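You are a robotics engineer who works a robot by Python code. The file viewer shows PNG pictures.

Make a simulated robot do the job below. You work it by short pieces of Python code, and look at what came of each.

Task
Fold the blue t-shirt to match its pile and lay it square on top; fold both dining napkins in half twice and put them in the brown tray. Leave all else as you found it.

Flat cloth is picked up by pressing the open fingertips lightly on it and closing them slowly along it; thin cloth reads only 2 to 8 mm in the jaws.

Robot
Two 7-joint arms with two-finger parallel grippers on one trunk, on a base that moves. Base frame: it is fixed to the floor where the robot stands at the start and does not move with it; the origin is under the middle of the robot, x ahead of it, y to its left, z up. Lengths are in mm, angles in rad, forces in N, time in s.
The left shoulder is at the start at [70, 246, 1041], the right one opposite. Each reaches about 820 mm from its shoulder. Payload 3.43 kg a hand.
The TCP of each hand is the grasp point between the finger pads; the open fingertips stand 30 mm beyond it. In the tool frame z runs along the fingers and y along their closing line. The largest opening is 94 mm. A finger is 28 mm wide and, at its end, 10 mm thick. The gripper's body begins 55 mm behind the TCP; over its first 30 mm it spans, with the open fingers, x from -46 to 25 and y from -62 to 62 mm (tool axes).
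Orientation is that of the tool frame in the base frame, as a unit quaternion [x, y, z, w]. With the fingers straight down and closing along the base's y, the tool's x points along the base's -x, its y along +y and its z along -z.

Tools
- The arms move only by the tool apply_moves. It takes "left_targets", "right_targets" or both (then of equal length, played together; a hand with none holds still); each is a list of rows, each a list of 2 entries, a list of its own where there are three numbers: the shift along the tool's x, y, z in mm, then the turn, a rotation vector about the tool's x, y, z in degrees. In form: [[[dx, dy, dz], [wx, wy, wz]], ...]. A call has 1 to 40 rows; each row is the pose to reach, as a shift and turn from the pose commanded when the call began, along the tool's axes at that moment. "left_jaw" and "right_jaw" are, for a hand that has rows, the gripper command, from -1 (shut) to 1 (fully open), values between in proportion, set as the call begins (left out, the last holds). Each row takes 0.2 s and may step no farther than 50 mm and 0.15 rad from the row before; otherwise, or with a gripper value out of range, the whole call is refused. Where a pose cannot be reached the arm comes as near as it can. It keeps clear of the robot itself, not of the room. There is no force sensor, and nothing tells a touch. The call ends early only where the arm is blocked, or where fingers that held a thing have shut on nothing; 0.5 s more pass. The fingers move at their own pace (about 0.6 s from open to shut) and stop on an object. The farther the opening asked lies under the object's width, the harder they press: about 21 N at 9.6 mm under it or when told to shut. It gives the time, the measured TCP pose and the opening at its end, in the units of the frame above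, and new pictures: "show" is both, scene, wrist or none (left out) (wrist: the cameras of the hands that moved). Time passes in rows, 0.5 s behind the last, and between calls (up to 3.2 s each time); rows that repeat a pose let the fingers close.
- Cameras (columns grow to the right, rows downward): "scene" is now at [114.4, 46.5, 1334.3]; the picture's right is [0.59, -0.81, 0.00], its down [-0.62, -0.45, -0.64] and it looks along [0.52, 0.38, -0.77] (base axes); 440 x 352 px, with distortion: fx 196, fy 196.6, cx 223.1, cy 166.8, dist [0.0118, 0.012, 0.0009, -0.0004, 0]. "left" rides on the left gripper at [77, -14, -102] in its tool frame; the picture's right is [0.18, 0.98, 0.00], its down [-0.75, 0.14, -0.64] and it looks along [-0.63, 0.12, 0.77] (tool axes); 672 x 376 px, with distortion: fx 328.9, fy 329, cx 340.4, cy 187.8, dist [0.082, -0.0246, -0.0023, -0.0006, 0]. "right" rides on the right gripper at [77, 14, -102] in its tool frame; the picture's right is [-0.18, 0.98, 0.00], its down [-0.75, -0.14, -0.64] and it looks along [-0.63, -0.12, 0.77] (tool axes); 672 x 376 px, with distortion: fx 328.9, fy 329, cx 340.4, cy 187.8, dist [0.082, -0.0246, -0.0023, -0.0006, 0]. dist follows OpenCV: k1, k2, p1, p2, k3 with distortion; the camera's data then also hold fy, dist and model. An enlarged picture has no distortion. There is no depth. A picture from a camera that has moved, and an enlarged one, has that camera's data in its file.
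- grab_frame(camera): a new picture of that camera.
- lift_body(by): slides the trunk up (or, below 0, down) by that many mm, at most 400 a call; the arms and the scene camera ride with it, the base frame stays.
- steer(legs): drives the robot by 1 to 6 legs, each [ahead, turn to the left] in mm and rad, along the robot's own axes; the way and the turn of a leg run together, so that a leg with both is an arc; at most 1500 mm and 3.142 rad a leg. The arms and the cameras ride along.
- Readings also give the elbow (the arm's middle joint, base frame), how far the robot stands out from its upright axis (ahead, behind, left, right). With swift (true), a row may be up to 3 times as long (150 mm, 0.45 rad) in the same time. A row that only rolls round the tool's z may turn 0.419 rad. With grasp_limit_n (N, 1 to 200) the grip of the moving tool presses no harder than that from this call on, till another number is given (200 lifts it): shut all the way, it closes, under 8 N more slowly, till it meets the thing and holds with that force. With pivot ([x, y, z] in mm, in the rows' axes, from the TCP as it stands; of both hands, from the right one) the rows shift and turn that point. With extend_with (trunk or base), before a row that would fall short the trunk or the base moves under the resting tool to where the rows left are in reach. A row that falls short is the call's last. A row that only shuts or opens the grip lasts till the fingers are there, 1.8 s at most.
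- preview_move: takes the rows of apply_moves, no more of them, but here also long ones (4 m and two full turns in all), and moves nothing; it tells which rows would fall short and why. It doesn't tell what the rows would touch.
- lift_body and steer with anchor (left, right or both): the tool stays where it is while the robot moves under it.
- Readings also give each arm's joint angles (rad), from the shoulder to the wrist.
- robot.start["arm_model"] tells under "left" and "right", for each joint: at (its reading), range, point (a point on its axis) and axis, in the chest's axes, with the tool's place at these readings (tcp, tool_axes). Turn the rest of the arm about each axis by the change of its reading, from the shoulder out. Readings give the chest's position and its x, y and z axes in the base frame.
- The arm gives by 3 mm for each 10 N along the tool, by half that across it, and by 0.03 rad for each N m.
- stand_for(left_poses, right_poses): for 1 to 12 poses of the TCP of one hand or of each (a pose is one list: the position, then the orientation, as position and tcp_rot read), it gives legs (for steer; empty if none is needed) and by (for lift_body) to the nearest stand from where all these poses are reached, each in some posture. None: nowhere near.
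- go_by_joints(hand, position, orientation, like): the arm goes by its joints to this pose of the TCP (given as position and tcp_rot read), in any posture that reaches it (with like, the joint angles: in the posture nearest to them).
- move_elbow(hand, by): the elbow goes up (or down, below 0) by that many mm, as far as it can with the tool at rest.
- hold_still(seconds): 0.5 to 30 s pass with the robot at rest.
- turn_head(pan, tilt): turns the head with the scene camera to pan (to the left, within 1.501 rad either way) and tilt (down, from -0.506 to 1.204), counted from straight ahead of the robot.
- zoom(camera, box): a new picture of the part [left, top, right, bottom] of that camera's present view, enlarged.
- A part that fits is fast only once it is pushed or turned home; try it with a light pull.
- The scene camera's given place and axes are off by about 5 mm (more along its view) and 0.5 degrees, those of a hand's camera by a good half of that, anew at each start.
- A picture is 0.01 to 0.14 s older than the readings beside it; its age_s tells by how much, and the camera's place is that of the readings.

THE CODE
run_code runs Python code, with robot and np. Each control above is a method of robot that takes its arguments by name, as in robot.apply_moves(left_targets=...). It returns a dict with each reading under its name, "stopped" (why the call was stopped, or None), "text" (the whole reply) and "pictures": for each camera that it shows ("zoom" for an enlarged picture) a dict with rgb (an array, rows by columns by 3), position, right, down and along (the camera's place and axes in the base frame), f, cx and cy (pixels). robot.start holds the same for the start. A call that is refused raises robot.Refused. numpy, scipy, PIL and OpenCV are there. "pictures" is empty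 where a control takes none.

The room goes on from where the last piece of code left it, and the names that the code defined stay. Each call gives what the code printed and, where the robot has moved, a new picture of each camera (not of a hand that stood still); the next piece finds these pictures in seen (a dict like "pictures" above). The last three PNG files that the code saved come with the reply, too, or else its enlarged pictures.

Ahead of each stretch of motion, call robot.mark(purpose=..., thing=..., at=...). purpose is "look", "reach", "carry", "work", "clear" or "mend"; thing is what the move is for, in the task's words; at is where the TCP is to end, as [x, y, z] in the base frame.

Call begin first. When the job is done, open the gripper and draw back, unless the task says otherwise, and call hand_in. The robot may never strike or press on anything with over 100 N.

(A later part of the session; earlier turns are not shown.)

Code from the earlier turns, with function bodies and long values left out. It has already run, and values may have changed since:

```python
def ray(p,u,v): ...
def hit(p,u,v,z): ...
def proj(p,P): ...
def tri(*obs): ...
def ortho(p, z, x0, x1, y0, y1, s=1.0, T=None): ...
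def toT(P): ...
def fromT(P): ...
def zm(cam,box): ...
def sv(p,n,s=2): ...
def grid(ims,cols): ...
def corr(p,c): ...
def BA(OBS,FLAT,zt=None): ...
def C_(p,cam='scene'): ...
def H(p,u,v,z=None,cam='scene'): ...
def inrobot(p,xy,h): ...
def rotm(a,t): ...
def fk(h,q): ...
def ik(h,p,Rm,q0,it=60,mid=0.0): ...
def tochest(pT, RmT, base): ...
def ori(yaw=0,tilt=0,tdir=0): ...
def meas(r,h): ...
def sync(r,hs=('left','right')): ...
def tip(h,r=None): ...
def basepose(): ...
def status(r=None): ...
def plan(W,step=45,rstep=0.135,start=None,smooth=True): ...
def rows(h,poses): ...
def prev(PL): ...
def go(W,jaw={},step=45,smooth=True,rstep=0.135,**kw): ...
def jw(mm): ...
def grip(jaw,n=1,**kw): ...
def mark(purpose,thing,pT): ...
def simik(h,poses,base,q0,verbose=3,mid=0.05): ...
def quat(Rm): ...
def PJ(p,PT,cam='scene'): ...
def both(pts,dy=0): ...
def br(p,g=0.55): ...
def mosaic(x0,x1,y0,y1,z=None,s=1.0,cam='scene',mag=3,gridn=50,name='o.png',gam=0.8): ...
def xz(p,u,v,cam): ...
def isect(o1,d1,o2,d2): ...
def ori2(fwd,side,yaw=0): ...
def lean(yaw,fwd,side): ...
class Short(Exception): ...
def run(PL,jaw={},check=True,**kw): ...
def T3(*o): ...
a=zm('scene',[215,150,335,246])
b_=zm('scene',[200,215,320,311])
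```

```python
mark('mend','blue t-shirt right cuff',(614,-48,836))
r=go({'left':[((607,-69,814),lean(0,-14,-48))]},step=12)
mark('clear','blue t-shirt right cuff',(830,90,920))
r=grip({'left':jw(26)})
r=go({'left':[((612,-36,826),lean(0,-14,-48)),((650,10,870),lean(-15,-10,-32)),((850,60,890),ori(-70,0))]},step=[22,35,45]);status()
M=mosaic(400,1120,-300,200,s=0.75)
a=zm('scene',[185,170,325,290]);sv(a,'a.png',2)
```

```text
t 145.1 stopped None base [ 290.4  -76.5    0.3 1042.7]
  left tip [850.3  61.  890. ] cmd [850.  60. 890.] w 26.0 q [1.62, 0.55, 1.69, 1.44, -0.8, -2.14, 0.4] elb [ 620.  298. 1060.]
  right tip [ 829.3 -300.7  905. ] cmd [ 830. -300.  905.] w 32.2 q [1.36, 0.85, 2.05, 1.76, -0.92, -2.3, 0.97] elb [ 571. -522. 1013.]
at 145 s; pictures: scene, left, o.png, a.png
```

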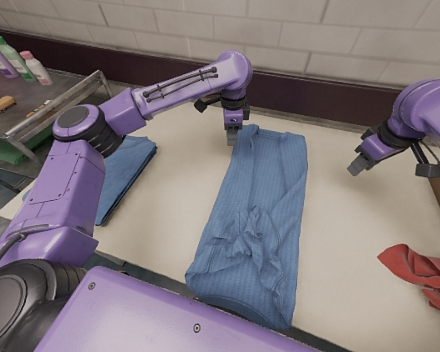

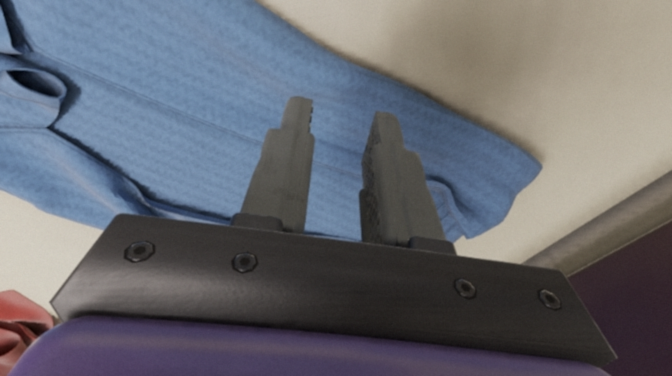

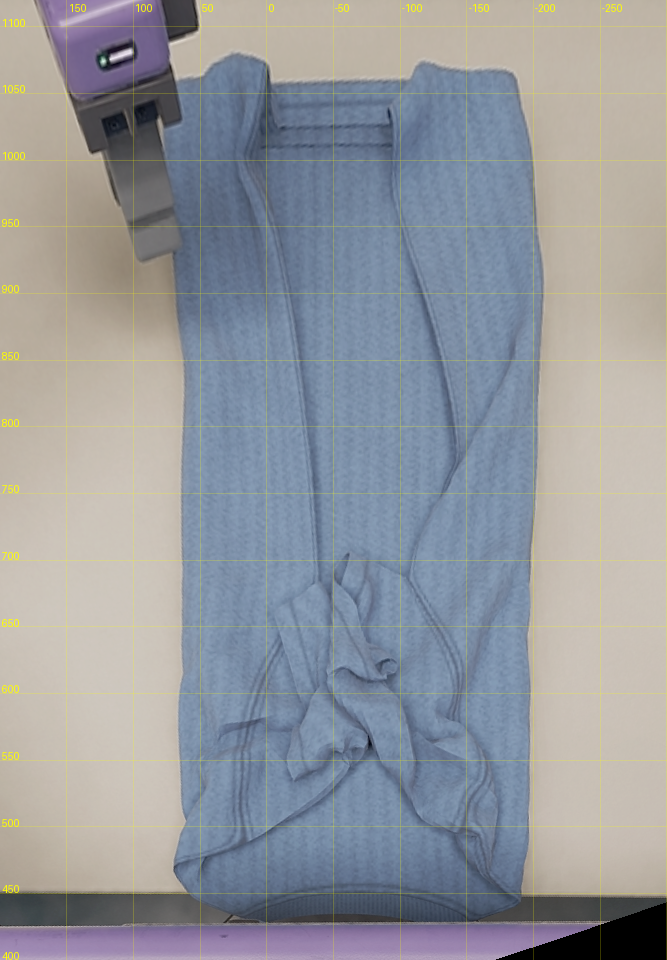

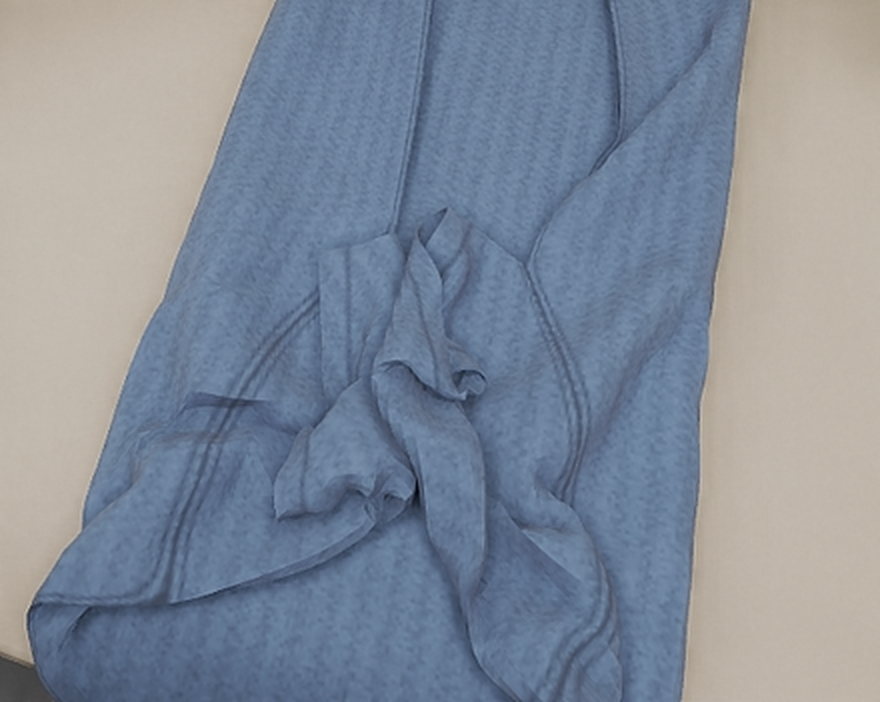

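```python
mark('reach','blue t-shirt hem',(1034,57,860))
r=robot.steer(legs=[[95,-0.005]]);sync(r)
W={'left':[((1034,57,832),ori(-90,4))],'right':[((1038,-174,832),ori(90,4))]}
r=go(W,jaw={'left':jw(54),'right':jw(54)},step=35);status()
A_=mosaic(960,1100,-20,120,z=790,s=0.3,cam='left',mag=2,gridn=20,name='a.png')
B_=mosaic(960,1100,-240,-100,z=790,s=0.3,cam='right',mag=2,gridn=20,name='b.png')
```

```text
t 148.9 stopped None base [ 386.1  -76.     0.1 1042.9]
  left tip [1034.2   57.3  831.6] cmd [1034.   57.  832.] w 54.2 q [1.48, 0.33, 1.77, 1.02, -1.13, -1.98, -0.26] elb [ 738.  238. 1023.]
  right tip [1038.2 -173.7  831. ] cmd [1038. -174.  832.] w 54.2 q [1.34, 0.18, 2.09, 0.92, -1.34, -2.15, -0.2] elb [ 741. -347.  991.]
at 149 s; pictures: scene, right, left, a.png, b.png
```

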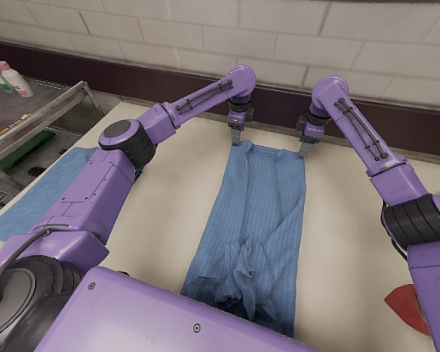

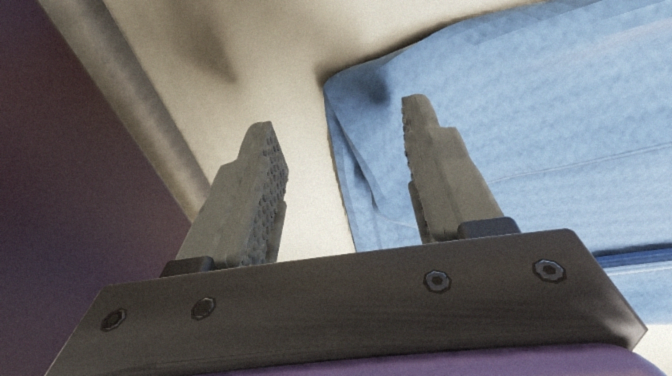

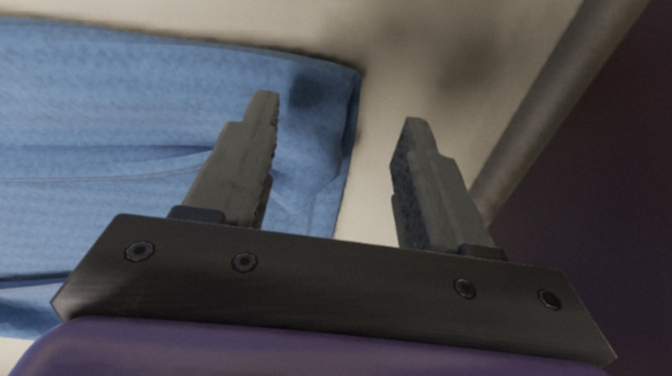

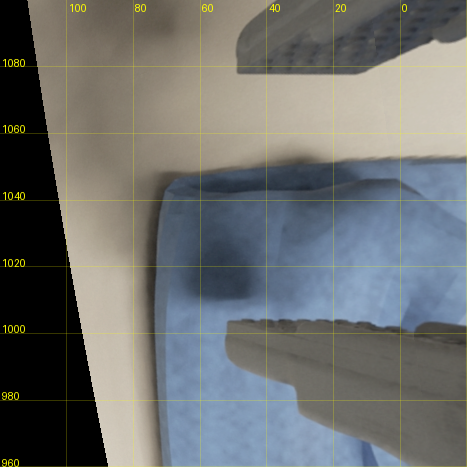

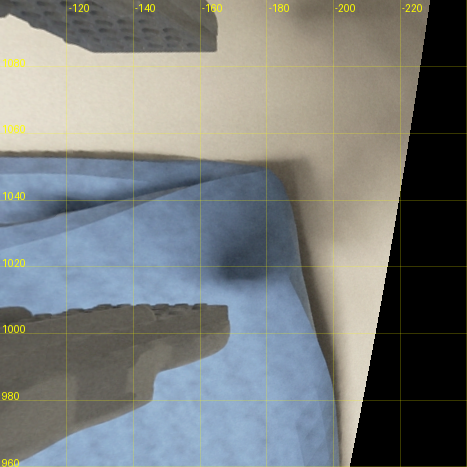

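```python
mark('reach','blue t-shirt hem',(1027,55,812))
r=go({'left':[((1025,55,800),ori(-90,-4)),((1025,55,782),None)],'right':[((1029,-172,800),ori(90,-4)),((1029,-172,782),None)]},step=[18,8]);status()
mark('work','blue t-shirt hem',(1027,55,812))
r=grip({'left':-1,'right':-1});status()
a=zm('left',[220,20,460,200]);b_=zm('right',[220,20,460,200]);sv(grid([a['rgb'],b_['rgb']],2),'a.png',1.2)
```

```text
t 150.5 stopped None base [ 384.8  -76.1    0.1 1043.5]
  left tip [1024.8   55.3  784.2] cmd [1025.   55.  782.] w 54.2 q [1.42, 0.23, 1.77, 0.81, -1.09, -2.01, -0.35] elb [ 742.  208. 1005.]
  right tip [1028.6 -171.9  783.8] cmd [1029. -172.  782.] w 54.6 q [1.34, 0.06, 2.05, 0.65, -1.31, -2.13, -0.32] elb [ 742. -313.  990.]
t 155.7 stopped None base [ 384.   -76.3    0.1 1043.3]
  left tip [1024.4   54.3  785.9] cmd [1025.   55.  782.] w 8.1 q [1.42, 0.22, 1.76, 0.8, -1.08, -2.01, -0.35] elb [ 742.  207. 1007.]
  right tip [1028.6 -171.1  785.3] cmd [1029. -172.  782.] w 8.1 q [1.34, 0.06, 2.05, 0.66, -1.3, -2.13, -0.32] elb [ 742. -315.  990.]
at 156 s; pictures: scene, right, left, a.png
```

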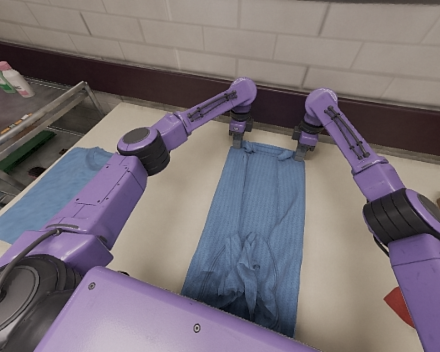

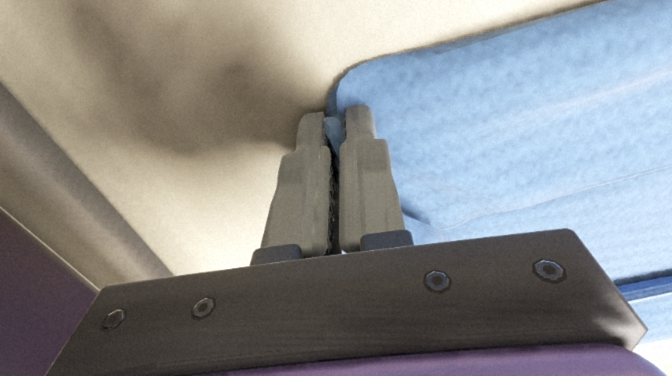

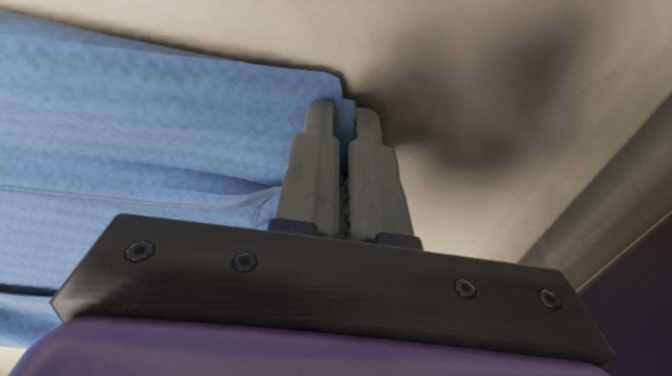

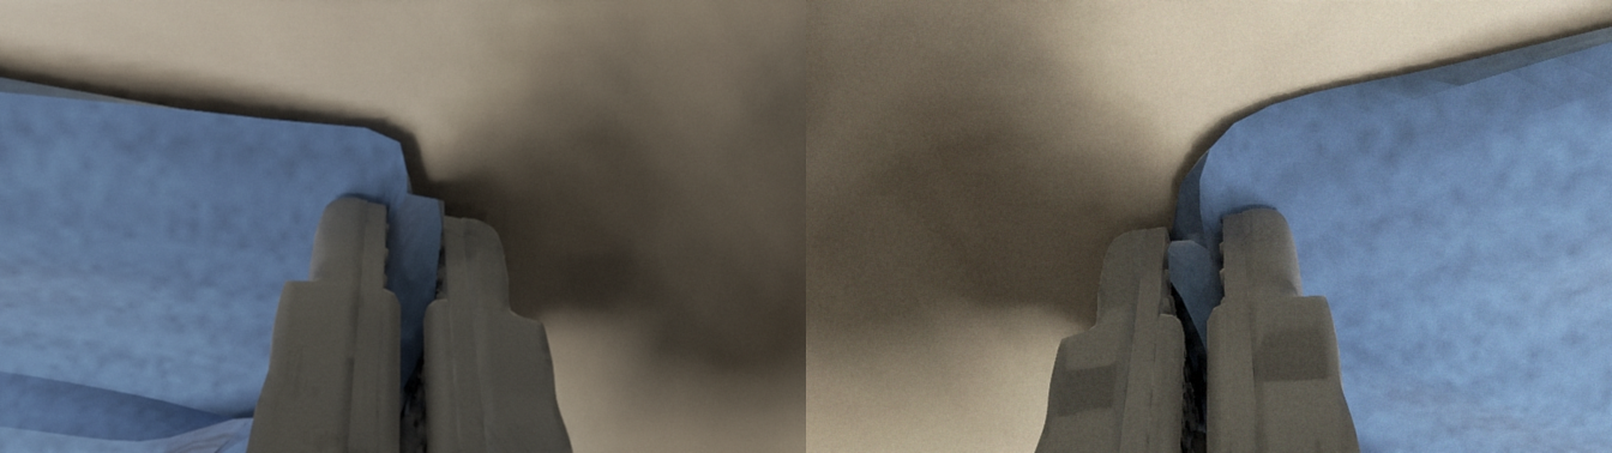

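```python
yL,yR=55.,-172.
mark('work','blue t-shirt',(795,55,1030))
r=go(both([(1012,808,0),(905,905,8),(800,1000,15)],dy=1),step=[15,32,32]);status()
r=robot.steer(legs=[[-255,0]],anchor='both');sync(r);status()
M=mosaic(400,1000,-300,200,s=0.75)
```

```text
t 159.5 stopped None base [ 385.7  -76.1    0.1 1043. ]
  left tip [800.2  56.  999.3] cmd [ 800.   56. 1000.] w 7.4 q [1.9, 0.84, 1.78, 2.14, -0.62, -2.2, 0.53] elb [ 657.  367. 1117.]
  right tip [ 799.6 -171.6  999.8] cmd [ 800. -173. 1000.] w 7.8 q [1.75, 0.68, 1.92, 2.09, -0.58, -2.37, 0.73] elb [ 693. -483. 1096.]
t 165.4 stopped None base [ 123.2  -76.1   -0.3 1042. ]
  left tip [793.4  51.9 999. ] cmd [793.4  51.9 999. ] w 7.4 q [1.73, 0.3, 1.87, 0.97, -1.07, -2.14, -0.19] elb [ 474.  228. 1095.]
  right tip [ 791.3 -175.3  999.9] cmd [ 791.3 -175.3  999.9] w 7.8 q [1.6, 0.14, 2.18, 0.9, -1.25, -2.34, -0.09] elb [ 481. -340. 1067.]
at 166 s; pictures: scene, right, left, o.png
```

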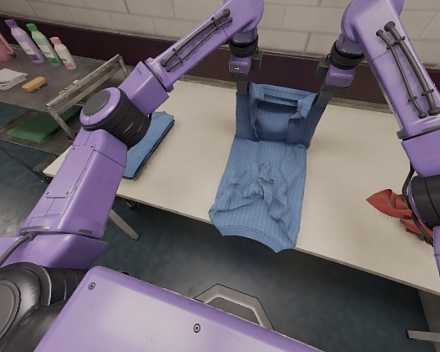

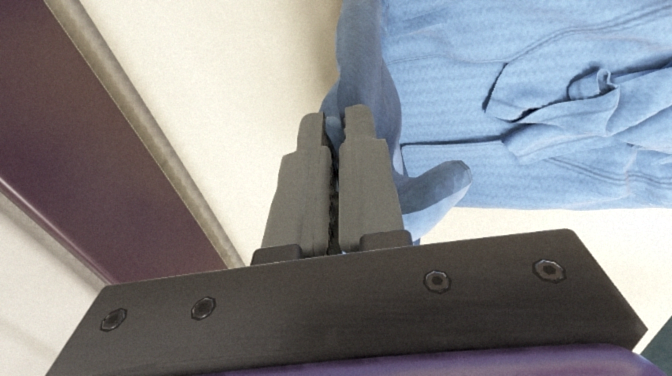

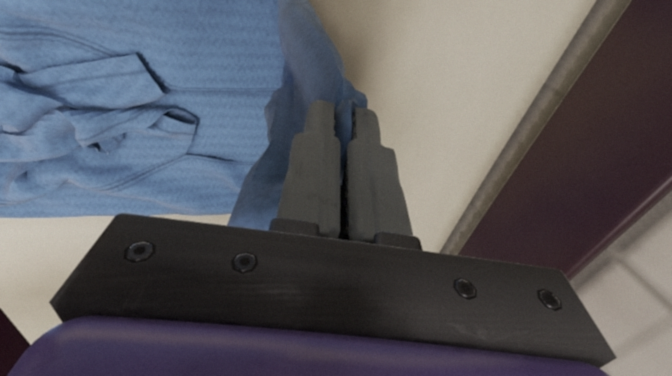

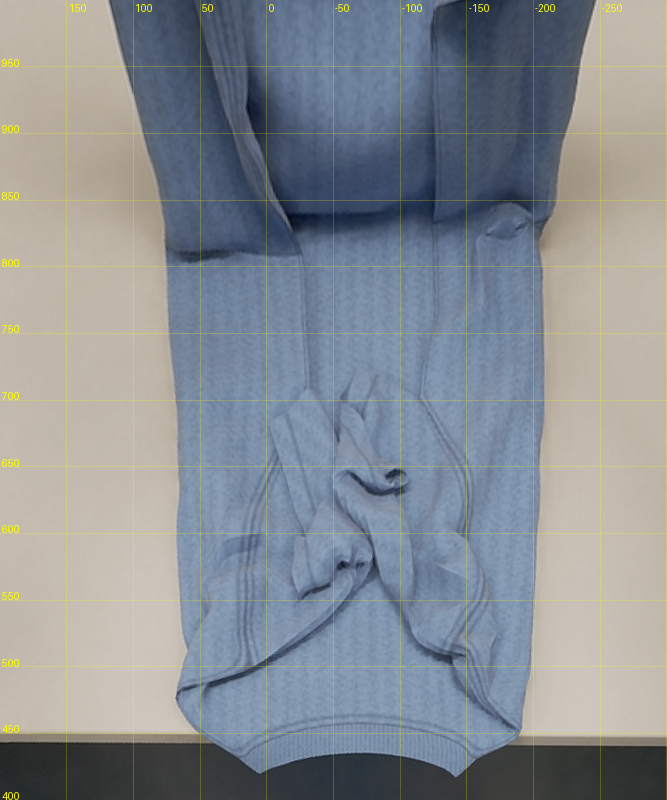

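```python
yL,yR=52.,-175.
mark('work','blue t-shirt',(545,52,855))
r=go(both([(715,965,18),(630,890,24),(562,834,28)],dy=0),step=[30,28,22]);status()
M=mosaic(380,900,-300,200,s=0.6,z=795)
```

```text
t 169.5 stopped None base [ 123.   -76.    -0.3 1042.3]
  left tip [561.7  51.9 833.8] cmd [562.  52. 834.] w 7.4 q [1.4, 0.92, 1.68, 2.38, -1.53, -1.9, 0.48] elb [ 391.  381. 1013.]
  right tip [ 562.  -175.2  834.1] cmd [ 562. -175.  834.] w 7.8 q [1.17, 0.75, 1.88, 2.33, -1.51, -2.15, 0.58] elb [ 407. -500.  961.]
at 170 s; pictures: scene, right, left, o.png
```

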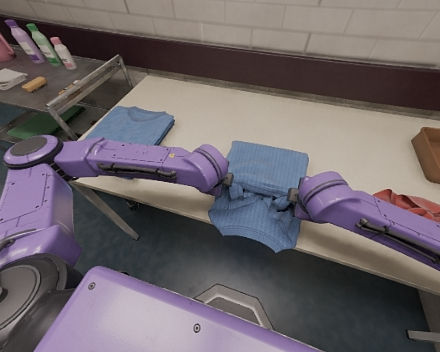

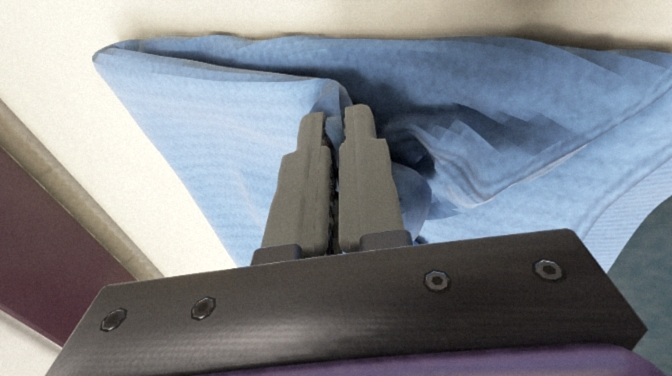

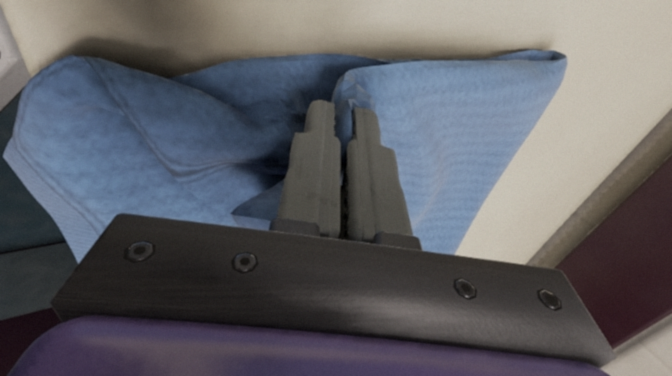

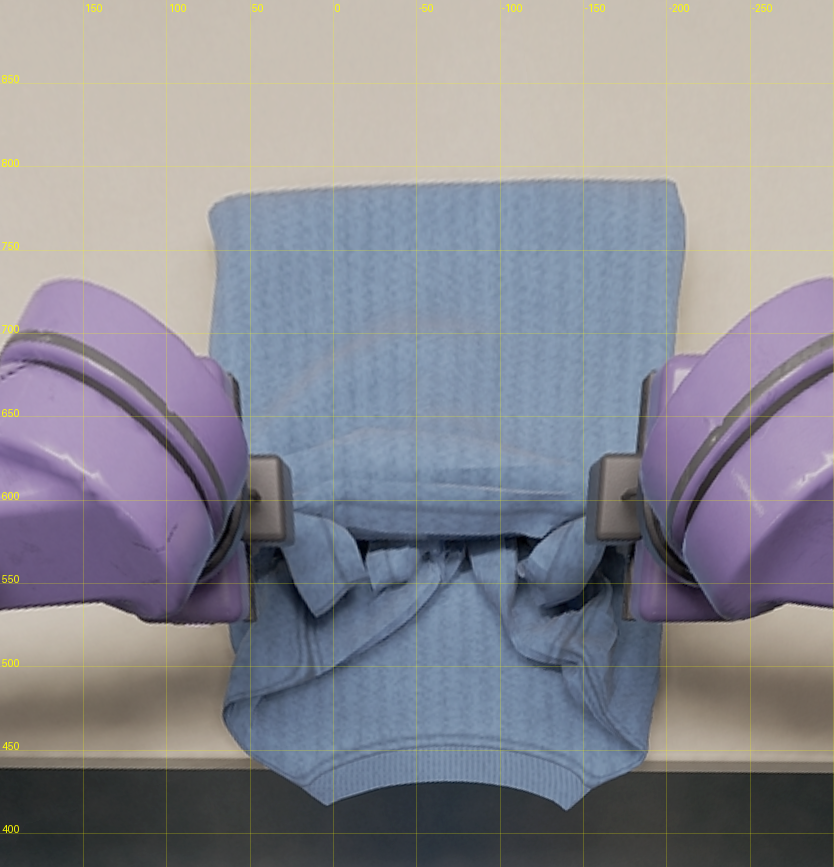

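```python
yL,yR=50.,-175.
mark('work','blue t-shirt',(512,50,850))
r=go(both([(552,862,24),(532,850,18),(520,820,14)],dy=0),step=16);status()
M=mosaic(380,900,-300,200,s=0.6,z=795)
```

```text
t 171.5 stopped None base [ 123.   -76.    -0.3 1042.4]
  left tip [520.3  49.9 820. ] cmd [520.  50. 820.] w 7.4 q [1.43, 0.9, 1.67, 2.35, -1.25, -1.94, 0.5] elb [ 395.  378. 1017.]
  right tip [ 519.8 -175.5  820.5] cmd [ 520. -175.  820.] w 7.8 q [1.2, 0.75, 1.88, 2.3, -1.21, -2.19, 0.64] elb [ 411. -500.  968.]
at 172 s; pictures: scene, right, left, o.png
```

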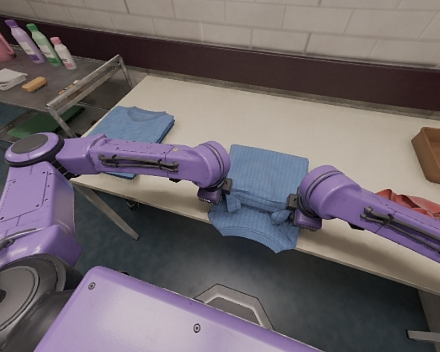

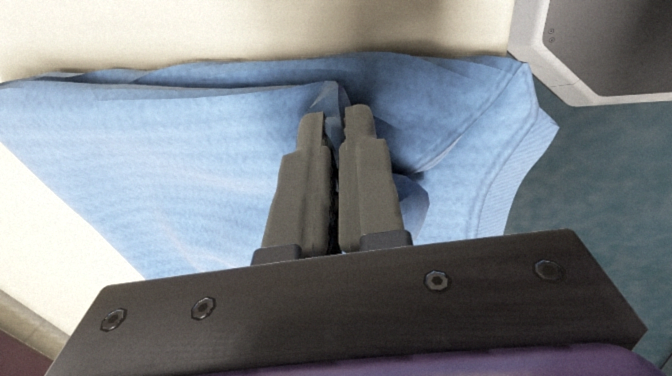

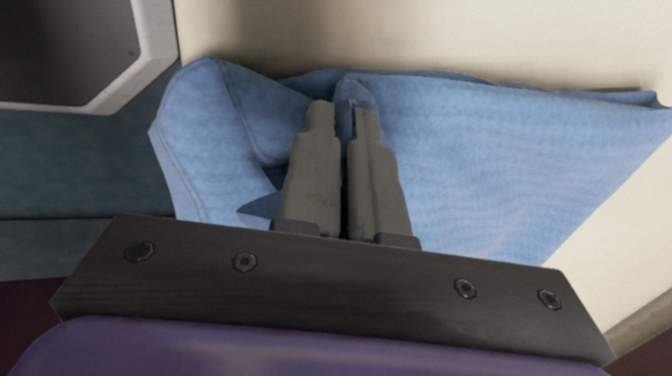

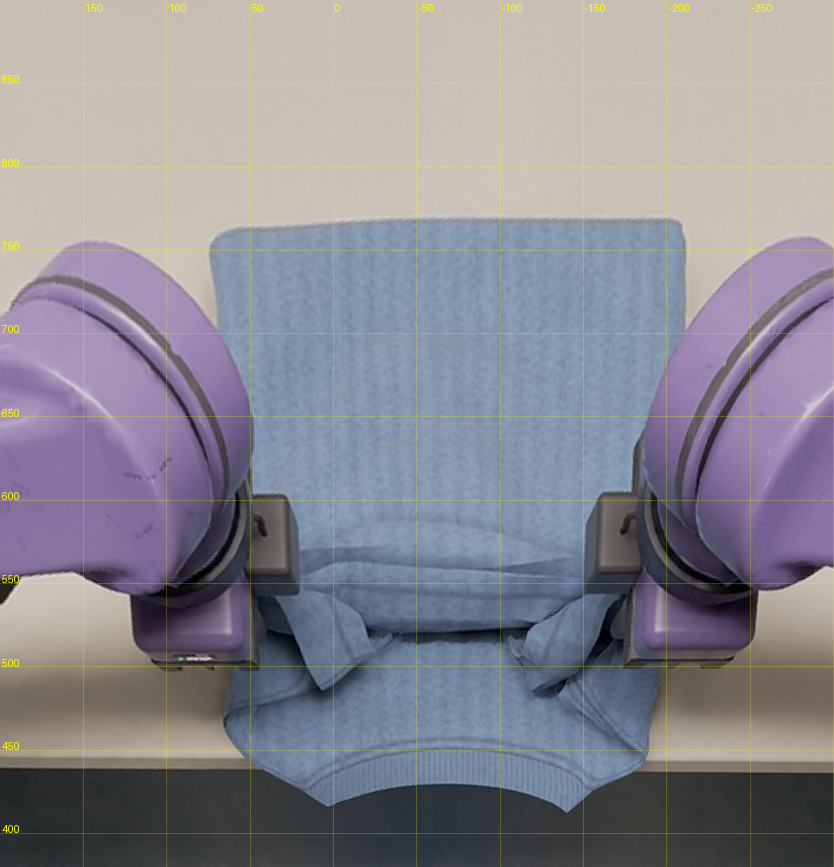

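```python
mark('clear','blue t-shirt hem',(745,55,900))
r=grip({'left':jw(30),'right':jw(30)})
r=go(both([(498,828,8),(486,852,2),(520,900,0),(740,880,0)],dy=0),step=[14,22,40,45]);status()
M=mosaic(380,900,-300,200,s=0.6,z=795)
a=zm('scene',[195,130,325,260]);sv(a,'a.png',2)
```

```text
t 177.4 stopped None base [ 122.9  -76.1   -0.3 1042.2]
  left tip [739.2  49.5 880.9] cmd [740.  50. 880.] w 30.4 q [1.55, 0.38, 1.79, 1.12, -0.92, -2.18, -0.07] elb [ 474.  248. 1043.]
  right tip [ 739.6 -175.   880.4] cmd [ 740. -175.  880.] w 29.8 q [1.41, 0.23, 2.07, 1.05, -1.04, -2.4, 0.05] elb [ 478. -365. 1010.]
at 177 s; pictures: scene, right, left, o.png, a.png
```

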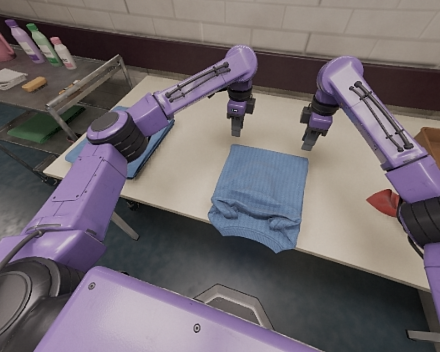

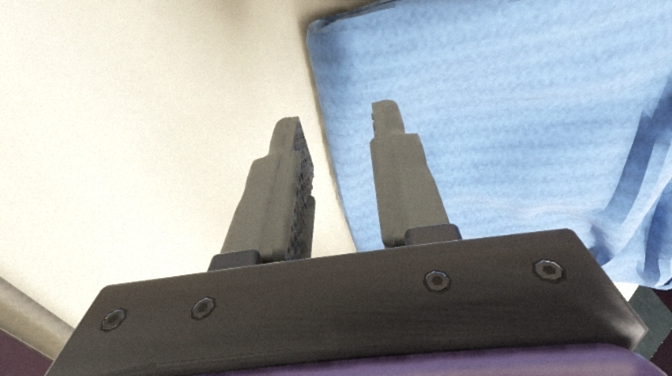

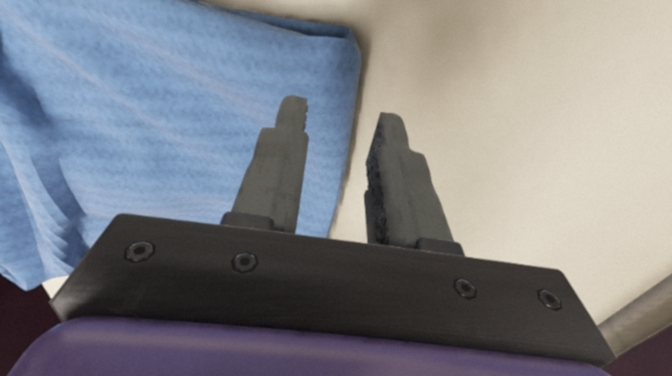

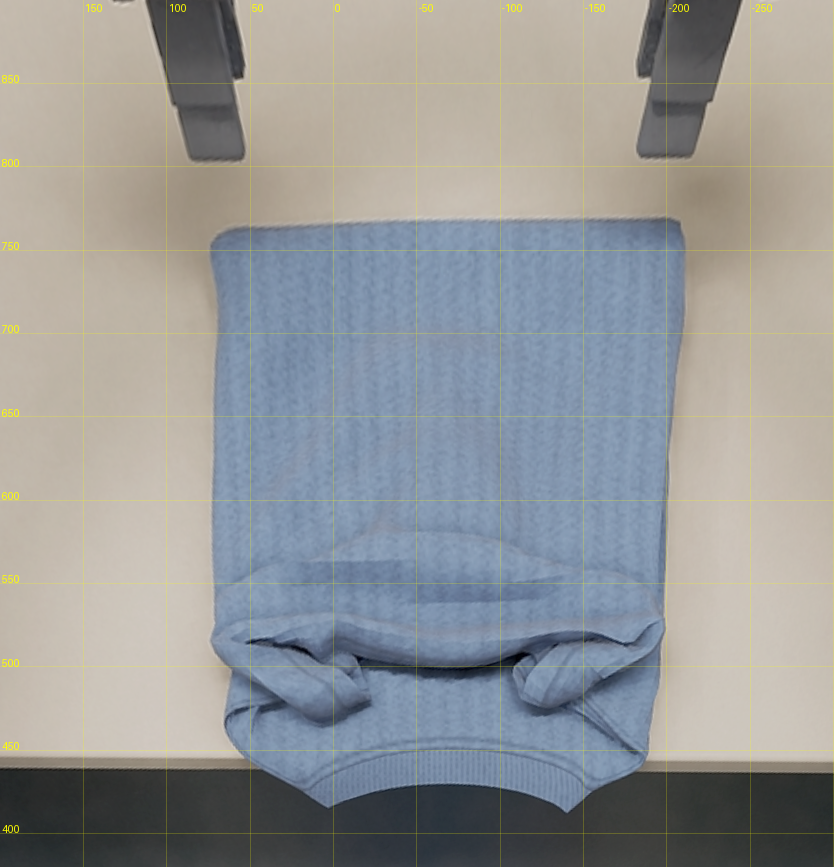

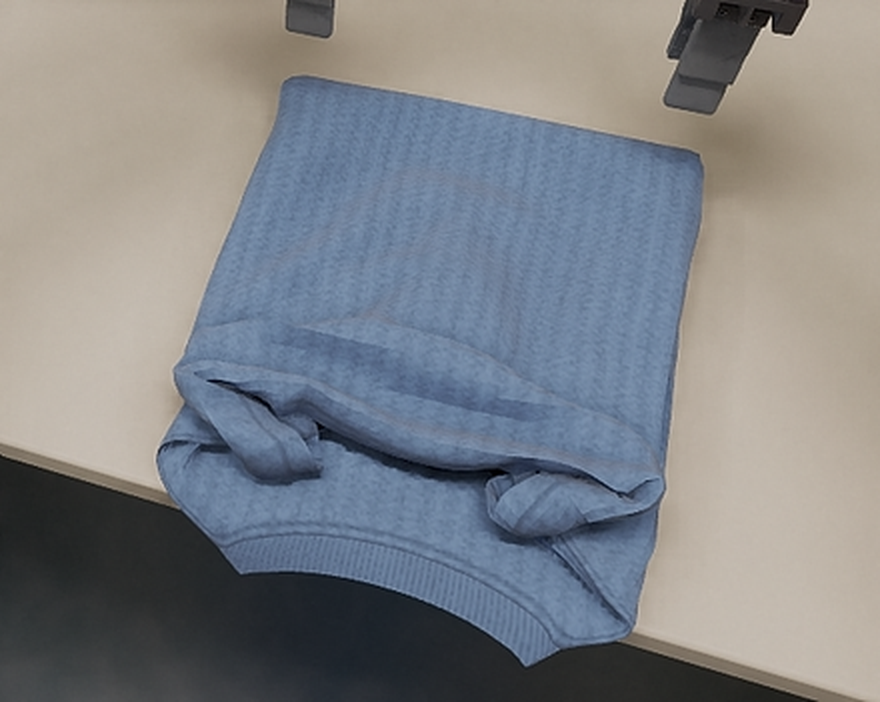

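```python
Z6=a;Z6L=zm('left',[0,0,260,330]);Z6R=zm('right',[430,0,672,330])
print(Z6L['rgb'].shape,Z6R['rgb'].shape)
sv(grid([br(Z6L,.9),br(Z6R,1.3)],2),'a.png',1.1)
for zz in (800,815,830,845):
    P=[H(Z6,177/2,372/2,zz),H(Z6,662/2,480/2,zz),H(Z6,450/2,470/2,zz),H(Z6,300/2,378/2,zz)]
    print(zz,np.round(P).tolist(),PJ(Z6L,P,'left').round().tolist(),PJ(Z6R,P,'right').round().tolist())
```

```text
(378, 672, 3) (378, 672, 3)
800 [[512.0, 70.0, 800.0], [525.0, -196.0, 800.0], [498.0, -88.0, 800.0], [528.0, 2.0, 800.0]] [[-104.0, -68.0], [97.0, 298.0], [12.0, 200.0], [3.0, 84.0]] [[590.0, 300.0], [747.0, -57.0], [695.0, 142.0], [595.0, 250.0]]
815 [[504.0, 66.0, 815.0], [517.0, -192.0, 815.0], [491.0, -87.0, 815.0], [520.0, 1.0, 815.0]] [[-154.0, -60.0], [76.0, 308.0], [-17.0, 211.0], [-34.0, 95.0]] [[612.0, 311.0], [795.0, -45.0], [728.0, 155.0], [620.0, 261.0]]
830 [[497.0, 63.0, 830.0], [509.0, -188.0, 830.0], [484.0, -86.0, 830.0], [512.0, -1.0, 830.0]] [[-211.0, -50.0], [52.0, 320.0], [-49.0, 223.0], [-75.0, 107.0]] [[635.0, 323.0], [848.0, -33.0], [765.0, 168.0], [647.0, 274.0]]
845 [[489.0, 60.0, 845.0], [501.0, -184.0, 845.0], [477.0, -85.0, 845.0], [504.0, -2.0, 845.0]] [[-276.0, -38.0], [26.0, 332.0], [-85.0, 237.0], [-121.0, 121.0]] [[661.0, 337.0], [910.0, -19.0], [806.0, 184.0], [677.0, 288.0]]
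at 177 s; pictures: a.png
```

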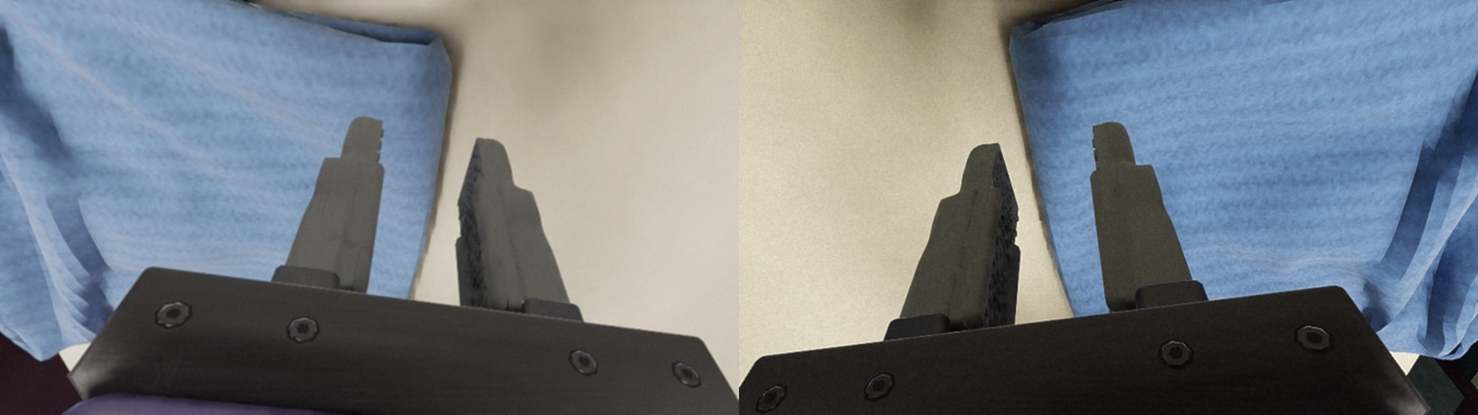

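```python
yL,yR=26.,-150.
mark('work','blue t-shirt hem',(497,26,822))
r=go(both([(600,850,0),(548,812,0),(510,802,0),(500,791.5,0)]),step=[45,30,16,7]);status()
yL,yR=54.,-188.
mark('reach','blue t-shirt fold edge',(742,54,865))
r=go({'left':[((500,26,835),None),((620,42,865),None),((744,54,840),ori(-90,-3))],'right':[((500,-150,835),None),((620,-170,865),None),((748,-188,840),ori(90,-3))]},step=[25,45,45],jaw={'left':jw(56),'right':jw(56)});status()
M=mosaic(380,900,-300,200,s=0.6,z=795)
a=zm('scene',[195,130,325,260]);sv(a,'a.png',2)
```

```text
t 180.1 stopped None base [ 122.6  -76.2   -0.3 1041.3]
  left tip [499.5  25.5 793.6] cmd [500.   26.  791.5] w 30.1 q [1.41, 0.78, 1.64, 2.2, -1.06, -1.95, 0.48] elb [ 418.  352. 1007.]
  right tip [ 499.5 -150.   793.4] cmd [ 500.  -150.   791.5] w 29.4 q [1.17, 0.63, 1.86, 2.14, -1.03, -2.22, 0.65] elb [ 425. -472.  952.]
t 183.2 stopped None base [ 123.3  -76.    -0.3 1041.8]
  left tip [744.7  53.6 839.7] cmd [744.  54. 840.] w 56.1 q [1.48, 0.34, 1.81, 1.03, -0.97, -2.15, -0.14] elb [ 476.  238. 1022.]
  right tip [ 748.7 -188.6  838.9] cmd [ 748. -188.  840.] w 56.4 q [1.35, 0.2, 2.1, 0.93, -1.13, -2.35, -0.08] elb [ 477. -356.  993.]
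at 183 s; pictures: scene, right, left, o.png, a.png
```

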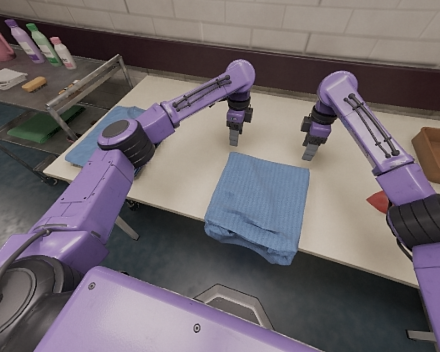

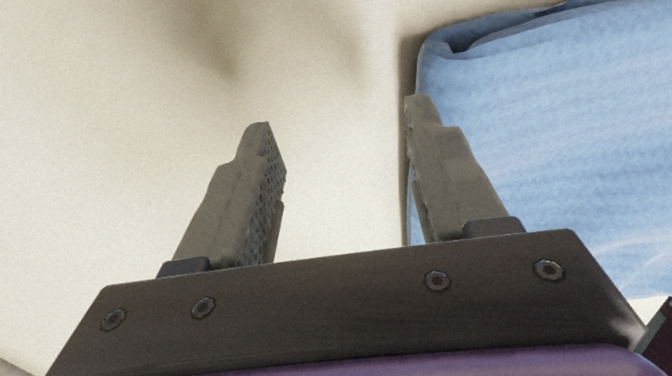

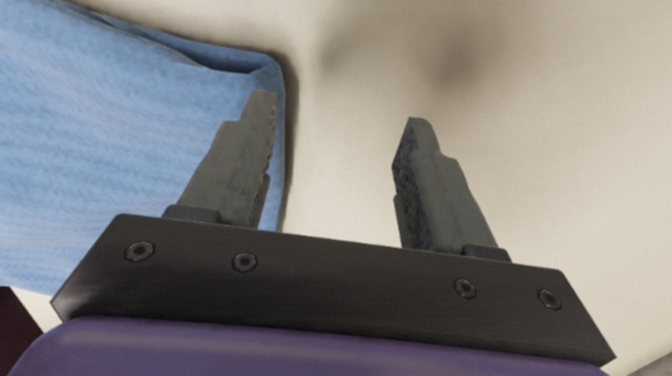

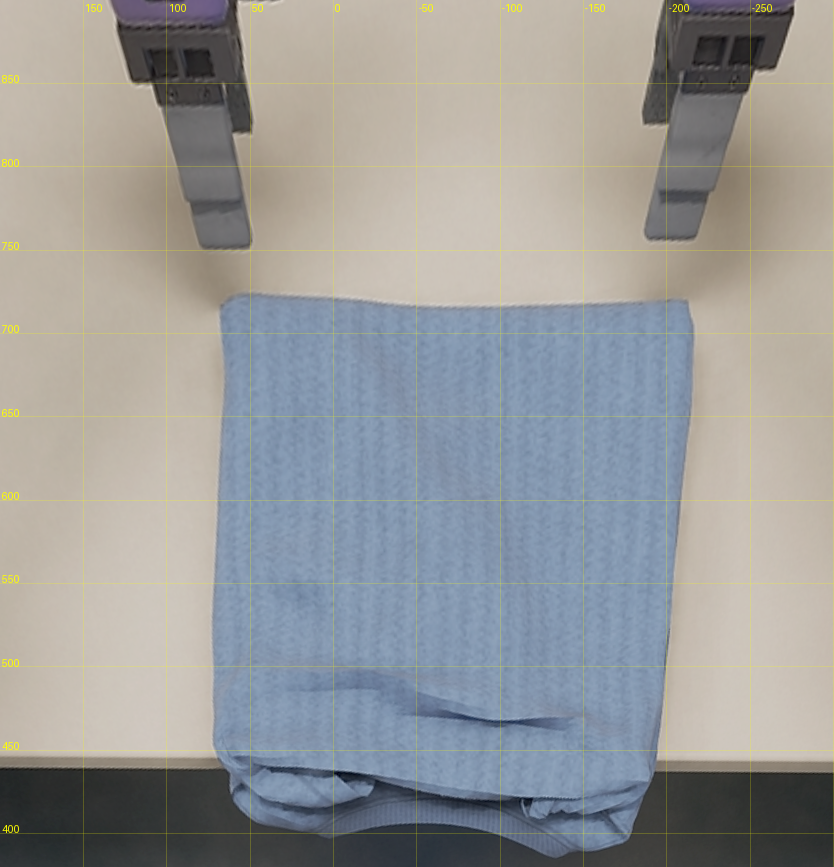

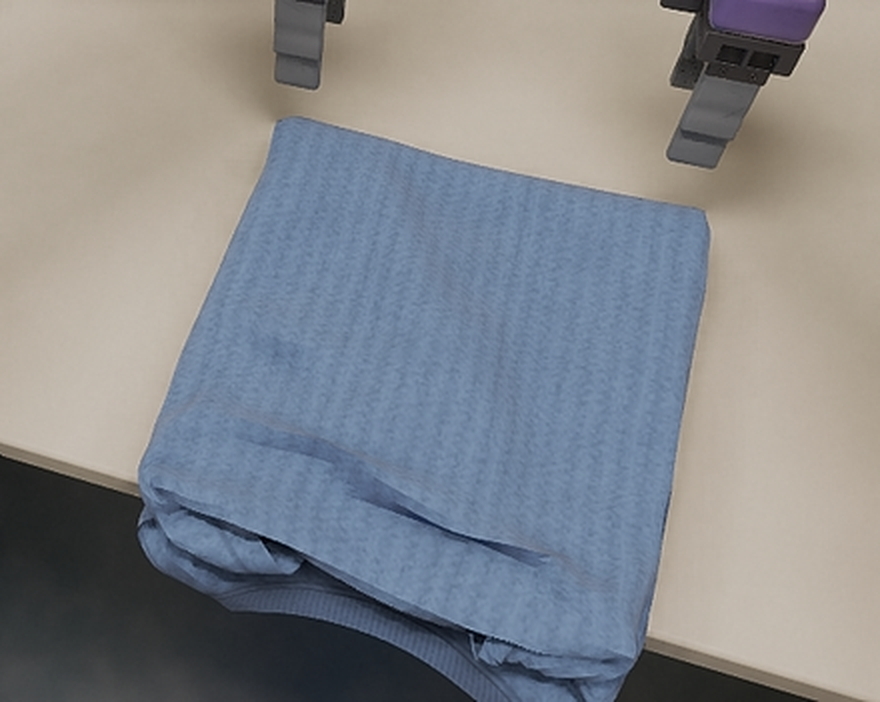

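```python
A_=mosaic(650,790,-10,130,z=790,s=0.3,cam='left',mag=2,gridn=20,name='a.png')
B_=mosaic(650,790,-270,-130,z=790,s=0.3,cam='right',mag=2,gridn=20,name='b.png')
S5=seen['scene']
for uv in [(55,176),(135,204),(5,160)]: print(uv,H(S5,*uv,0))
for zz in (800,900): print(H(S5,47,97,zz),H(S5,120,55,zz))
mark('look','way to the pile',(744,54,870))
r=robot.turn_head(pan=1.35,tilt=0.8);S6=r['pictures']['scene'];sv(S6,'c.png',2)
```

```text
(55, 176) [ 747.2 1550.8    0. ]
(135, 204) [707.2 784.7   0. ]
(5, 160) [ 767.6 2078.7    0. ]
[799.4 975.6 800. ] [1282.5  919.3  800. ]
[695.6 783.5 900. ] [1088.3  737.7  900. ]
at 185 s; pictures: scene, a.png, b.png, c.png
```

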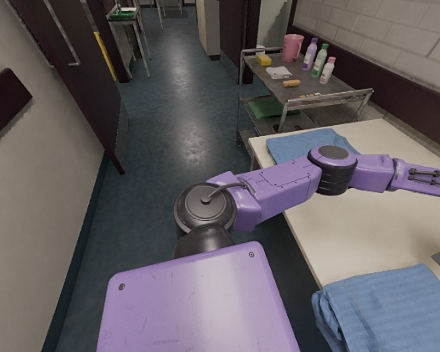

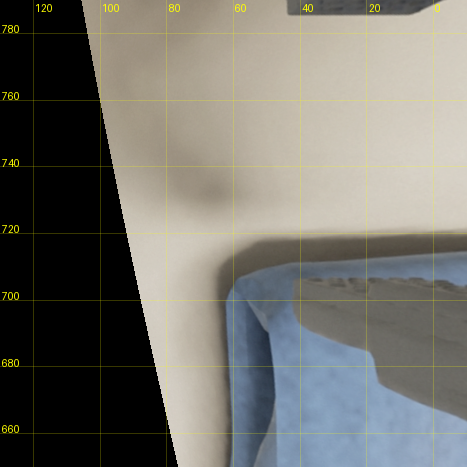

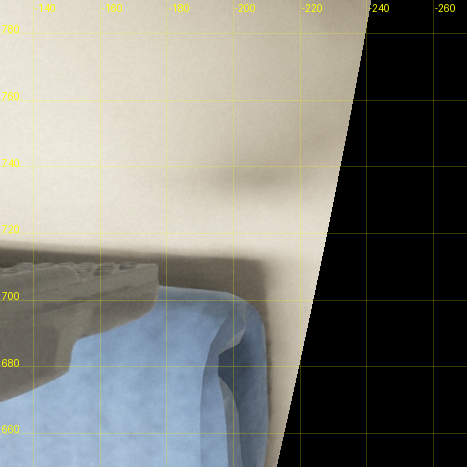

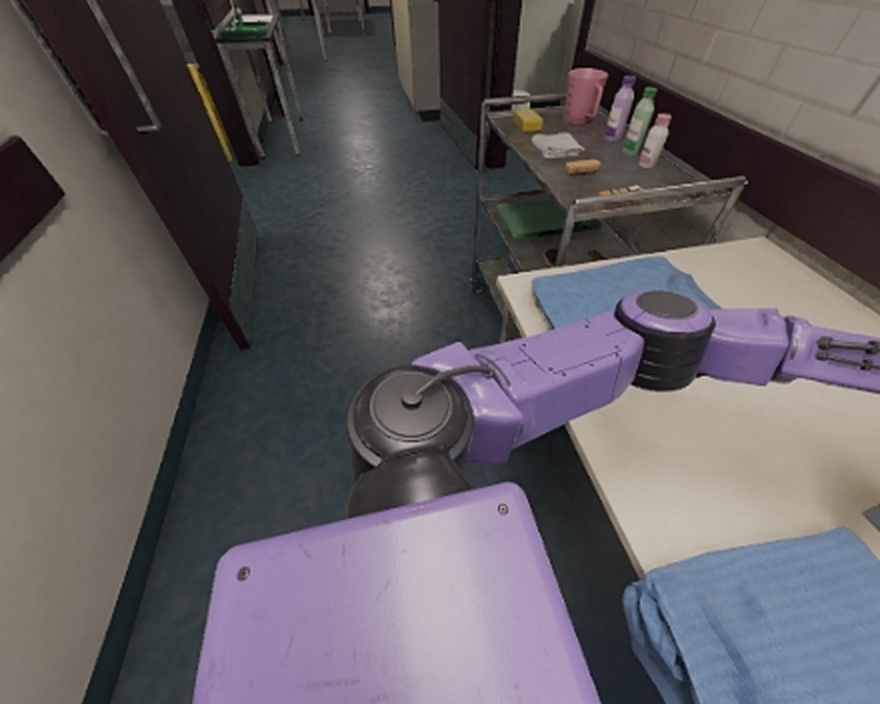

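```python
for n,uv in [('wall',(55,350)),('wall',(108,165)),('door near',(122,174)),('door far',(128,113)),('cart wheel',(238,144))]: print(n,H(S6,*uv,0))
print('table corner',H(S6,248,139,781),H(S6,382,119,781))
print('pile',H(S6,268,140,808),H(S6,331,128,808))
print('cart handle',T3((S6,'scene',286,102),(S5,'scene',53,99)))
```

```text
wall [-612.2  231.9    0. ]
wall [-592.6 1520.3    0. ]
door near [-450.1 1369.9    0. ]
door far [-500.5 2442.     0. ]
cart wheel [ 695.5 1535.2    0. ]
table corner [453.9 667.4 781. ] [1155.5  664.   781. ]
pile [522.7 609.2 808. ] [835.1 624.4 808. ]
cart handle (array([ 828. , 1016.8,  745.6]), [15.8, 15.8])
at 185 s; pictures: none, as the robot has not moved
```

```python
r=robot.turn_head(pan=0.0,tilt=0.9)
yL,yR=41.,-186.
mark('reach','folded blue t-shirt',(696,41,813))
r=go({'left':[((700,yL,822),ori(-90,-6)),((692,yL,802),ori(-90,-7)),((692,yL,783.5),None)],'right':[((693,yR,822),ori(90,-6)),((685,yR,802),ori(90,-7)),((685,yR,783.5),None)]},step=[30,16,8]);status()
mark('work','folded blue t-shirt',(696,41,813))
r=grip({'left':-1,'right':-1});status()
a=zm('left',[200,0,480,200]);b_=zm('right',[200,0,480,200]);sv(grid([a['rgb'],b_['rgb']],2),'a.png',1.1)
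```

```text
t 188.3 stopped None base [ 121.5  -75.9   -0.3 1042.1]
  left tip [691.8  40.4 786. ] cmd [692.   41.  783.5] w 56.4 q [1.38, 0.42, 1.75, 1.24, -0.96, -2.09, -0.04] elb [466. 261. 996.]
  right tip [ 684.7 -186.6  785.6] cmd [ 685.  -186.   783.5] w 56.4 q [1.21, 0.36, 2.02, 1.26, -1.05, -2.33, 0.09] elb [ 458. -401.  955.]
t 189.8 stopped None base [ 120.7  -76.2   -0.3 1041.8]
  left tip [691.8  40.2 788.8] cmd [692.   41.  783.5] w 10.8 q [1.39, 0.43, 1.75, 1.25, -0.96, -2.09, -0.04] elb [466. 261. 997.]
  right tip [ 684.2 -186.1  787.7] cmd [ 685.  -186.   783.5] w 10.8 q [1.21, 0.36, 2.02, 1.26, -1.04, -2.33, 0.09] elb [ 458. -401.  955.]
at 190 s; pictures: scene, right, left, a.png
```

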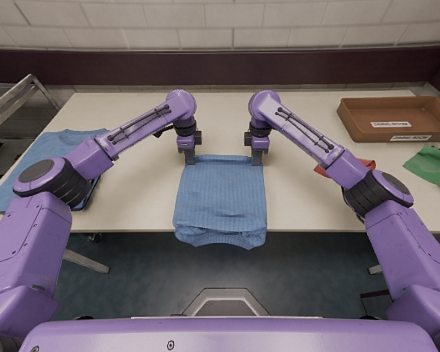

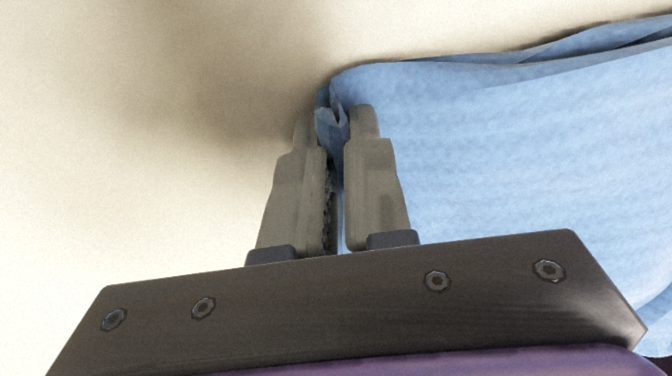

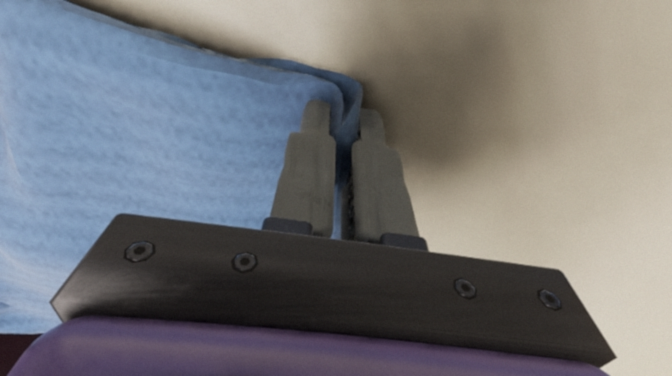

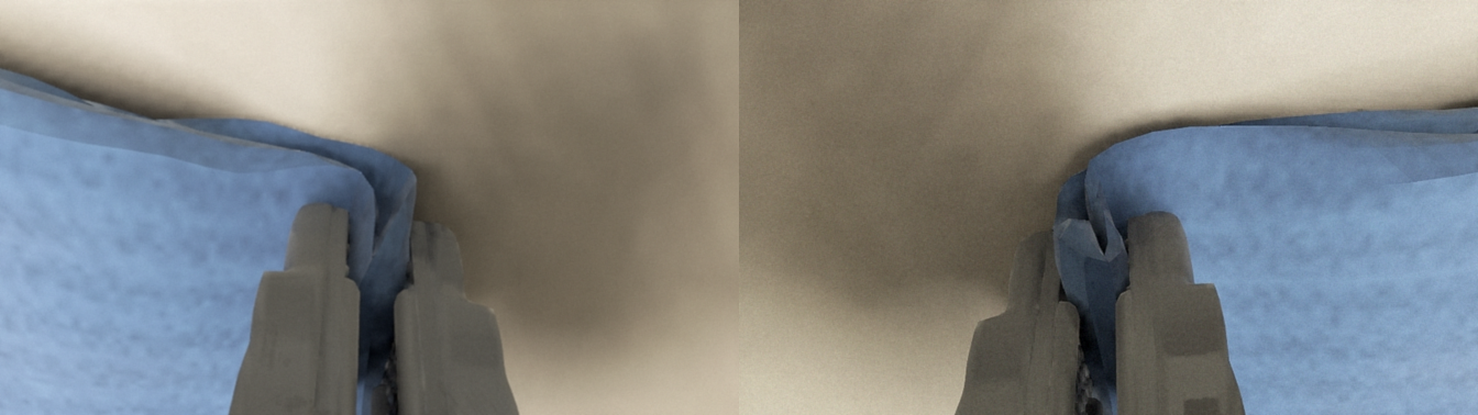

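```python
mark('carry','folded blue t-shirt',(520,41,1195))
r=go({'left':[((684,yL,808),ori(-90,-5)),((610,yL,915),ori(-90,5)),((540,yL,1045),ori(-90,20))],'right':[((678,yR-1,808),ori(90,-5)),((607,yR-1,915),ori(90,5)),((540,yR-1,1045),ori(90,20))]},step=[14,30,30]);status()
r=robot.lift_body(by=125);sync(r);status()
a=zm('scene',[120,100,330,270]);sv(a,'a.png',2)
```

```text
t 193.7 stopped None base [ 123.3  -76.    -0.3 1042. ]
  left tip [ 539.8   40.4 1044.9] cmd [ 540.   41. 1045.] w 9.0 q [2.0, 0.78, 1.81, 2.09, -0.56, -2.25, 0.59] elb [ 398.  351. 1143.]
  right tip [ 540.3 -187.4 1044.1] cmd [ 540. -187. 1045.] w 9.3 q [1.83, 0.7, 1.98, 2.08, -0.51, -2.45, 0.75] elb [ 418. -490. 1114.]
t 195.8 stopped None base [ 123.5  -76.1   -0.3 1166.8]
  left tip [ 539.8   40.1 1169.3] cmd [ 539.8   40.1 1169.3] w 9.0 q [2.0, 0.78, 1.81, 2.09, -0.56, -2.26, 0.6] elb [ 398.  351. 1267.]
  right tip [ 540.7 -187.8 1168. ] cmd [ 540.7 -187.8 1168. ] w 9.3 q [1.83, 0.71, 1.98, 2.08, -0.52, -2.45, 0.74] elb [ 418. -492. 1238.]
at 196 s; pictures: scene, right, left, a.png
```

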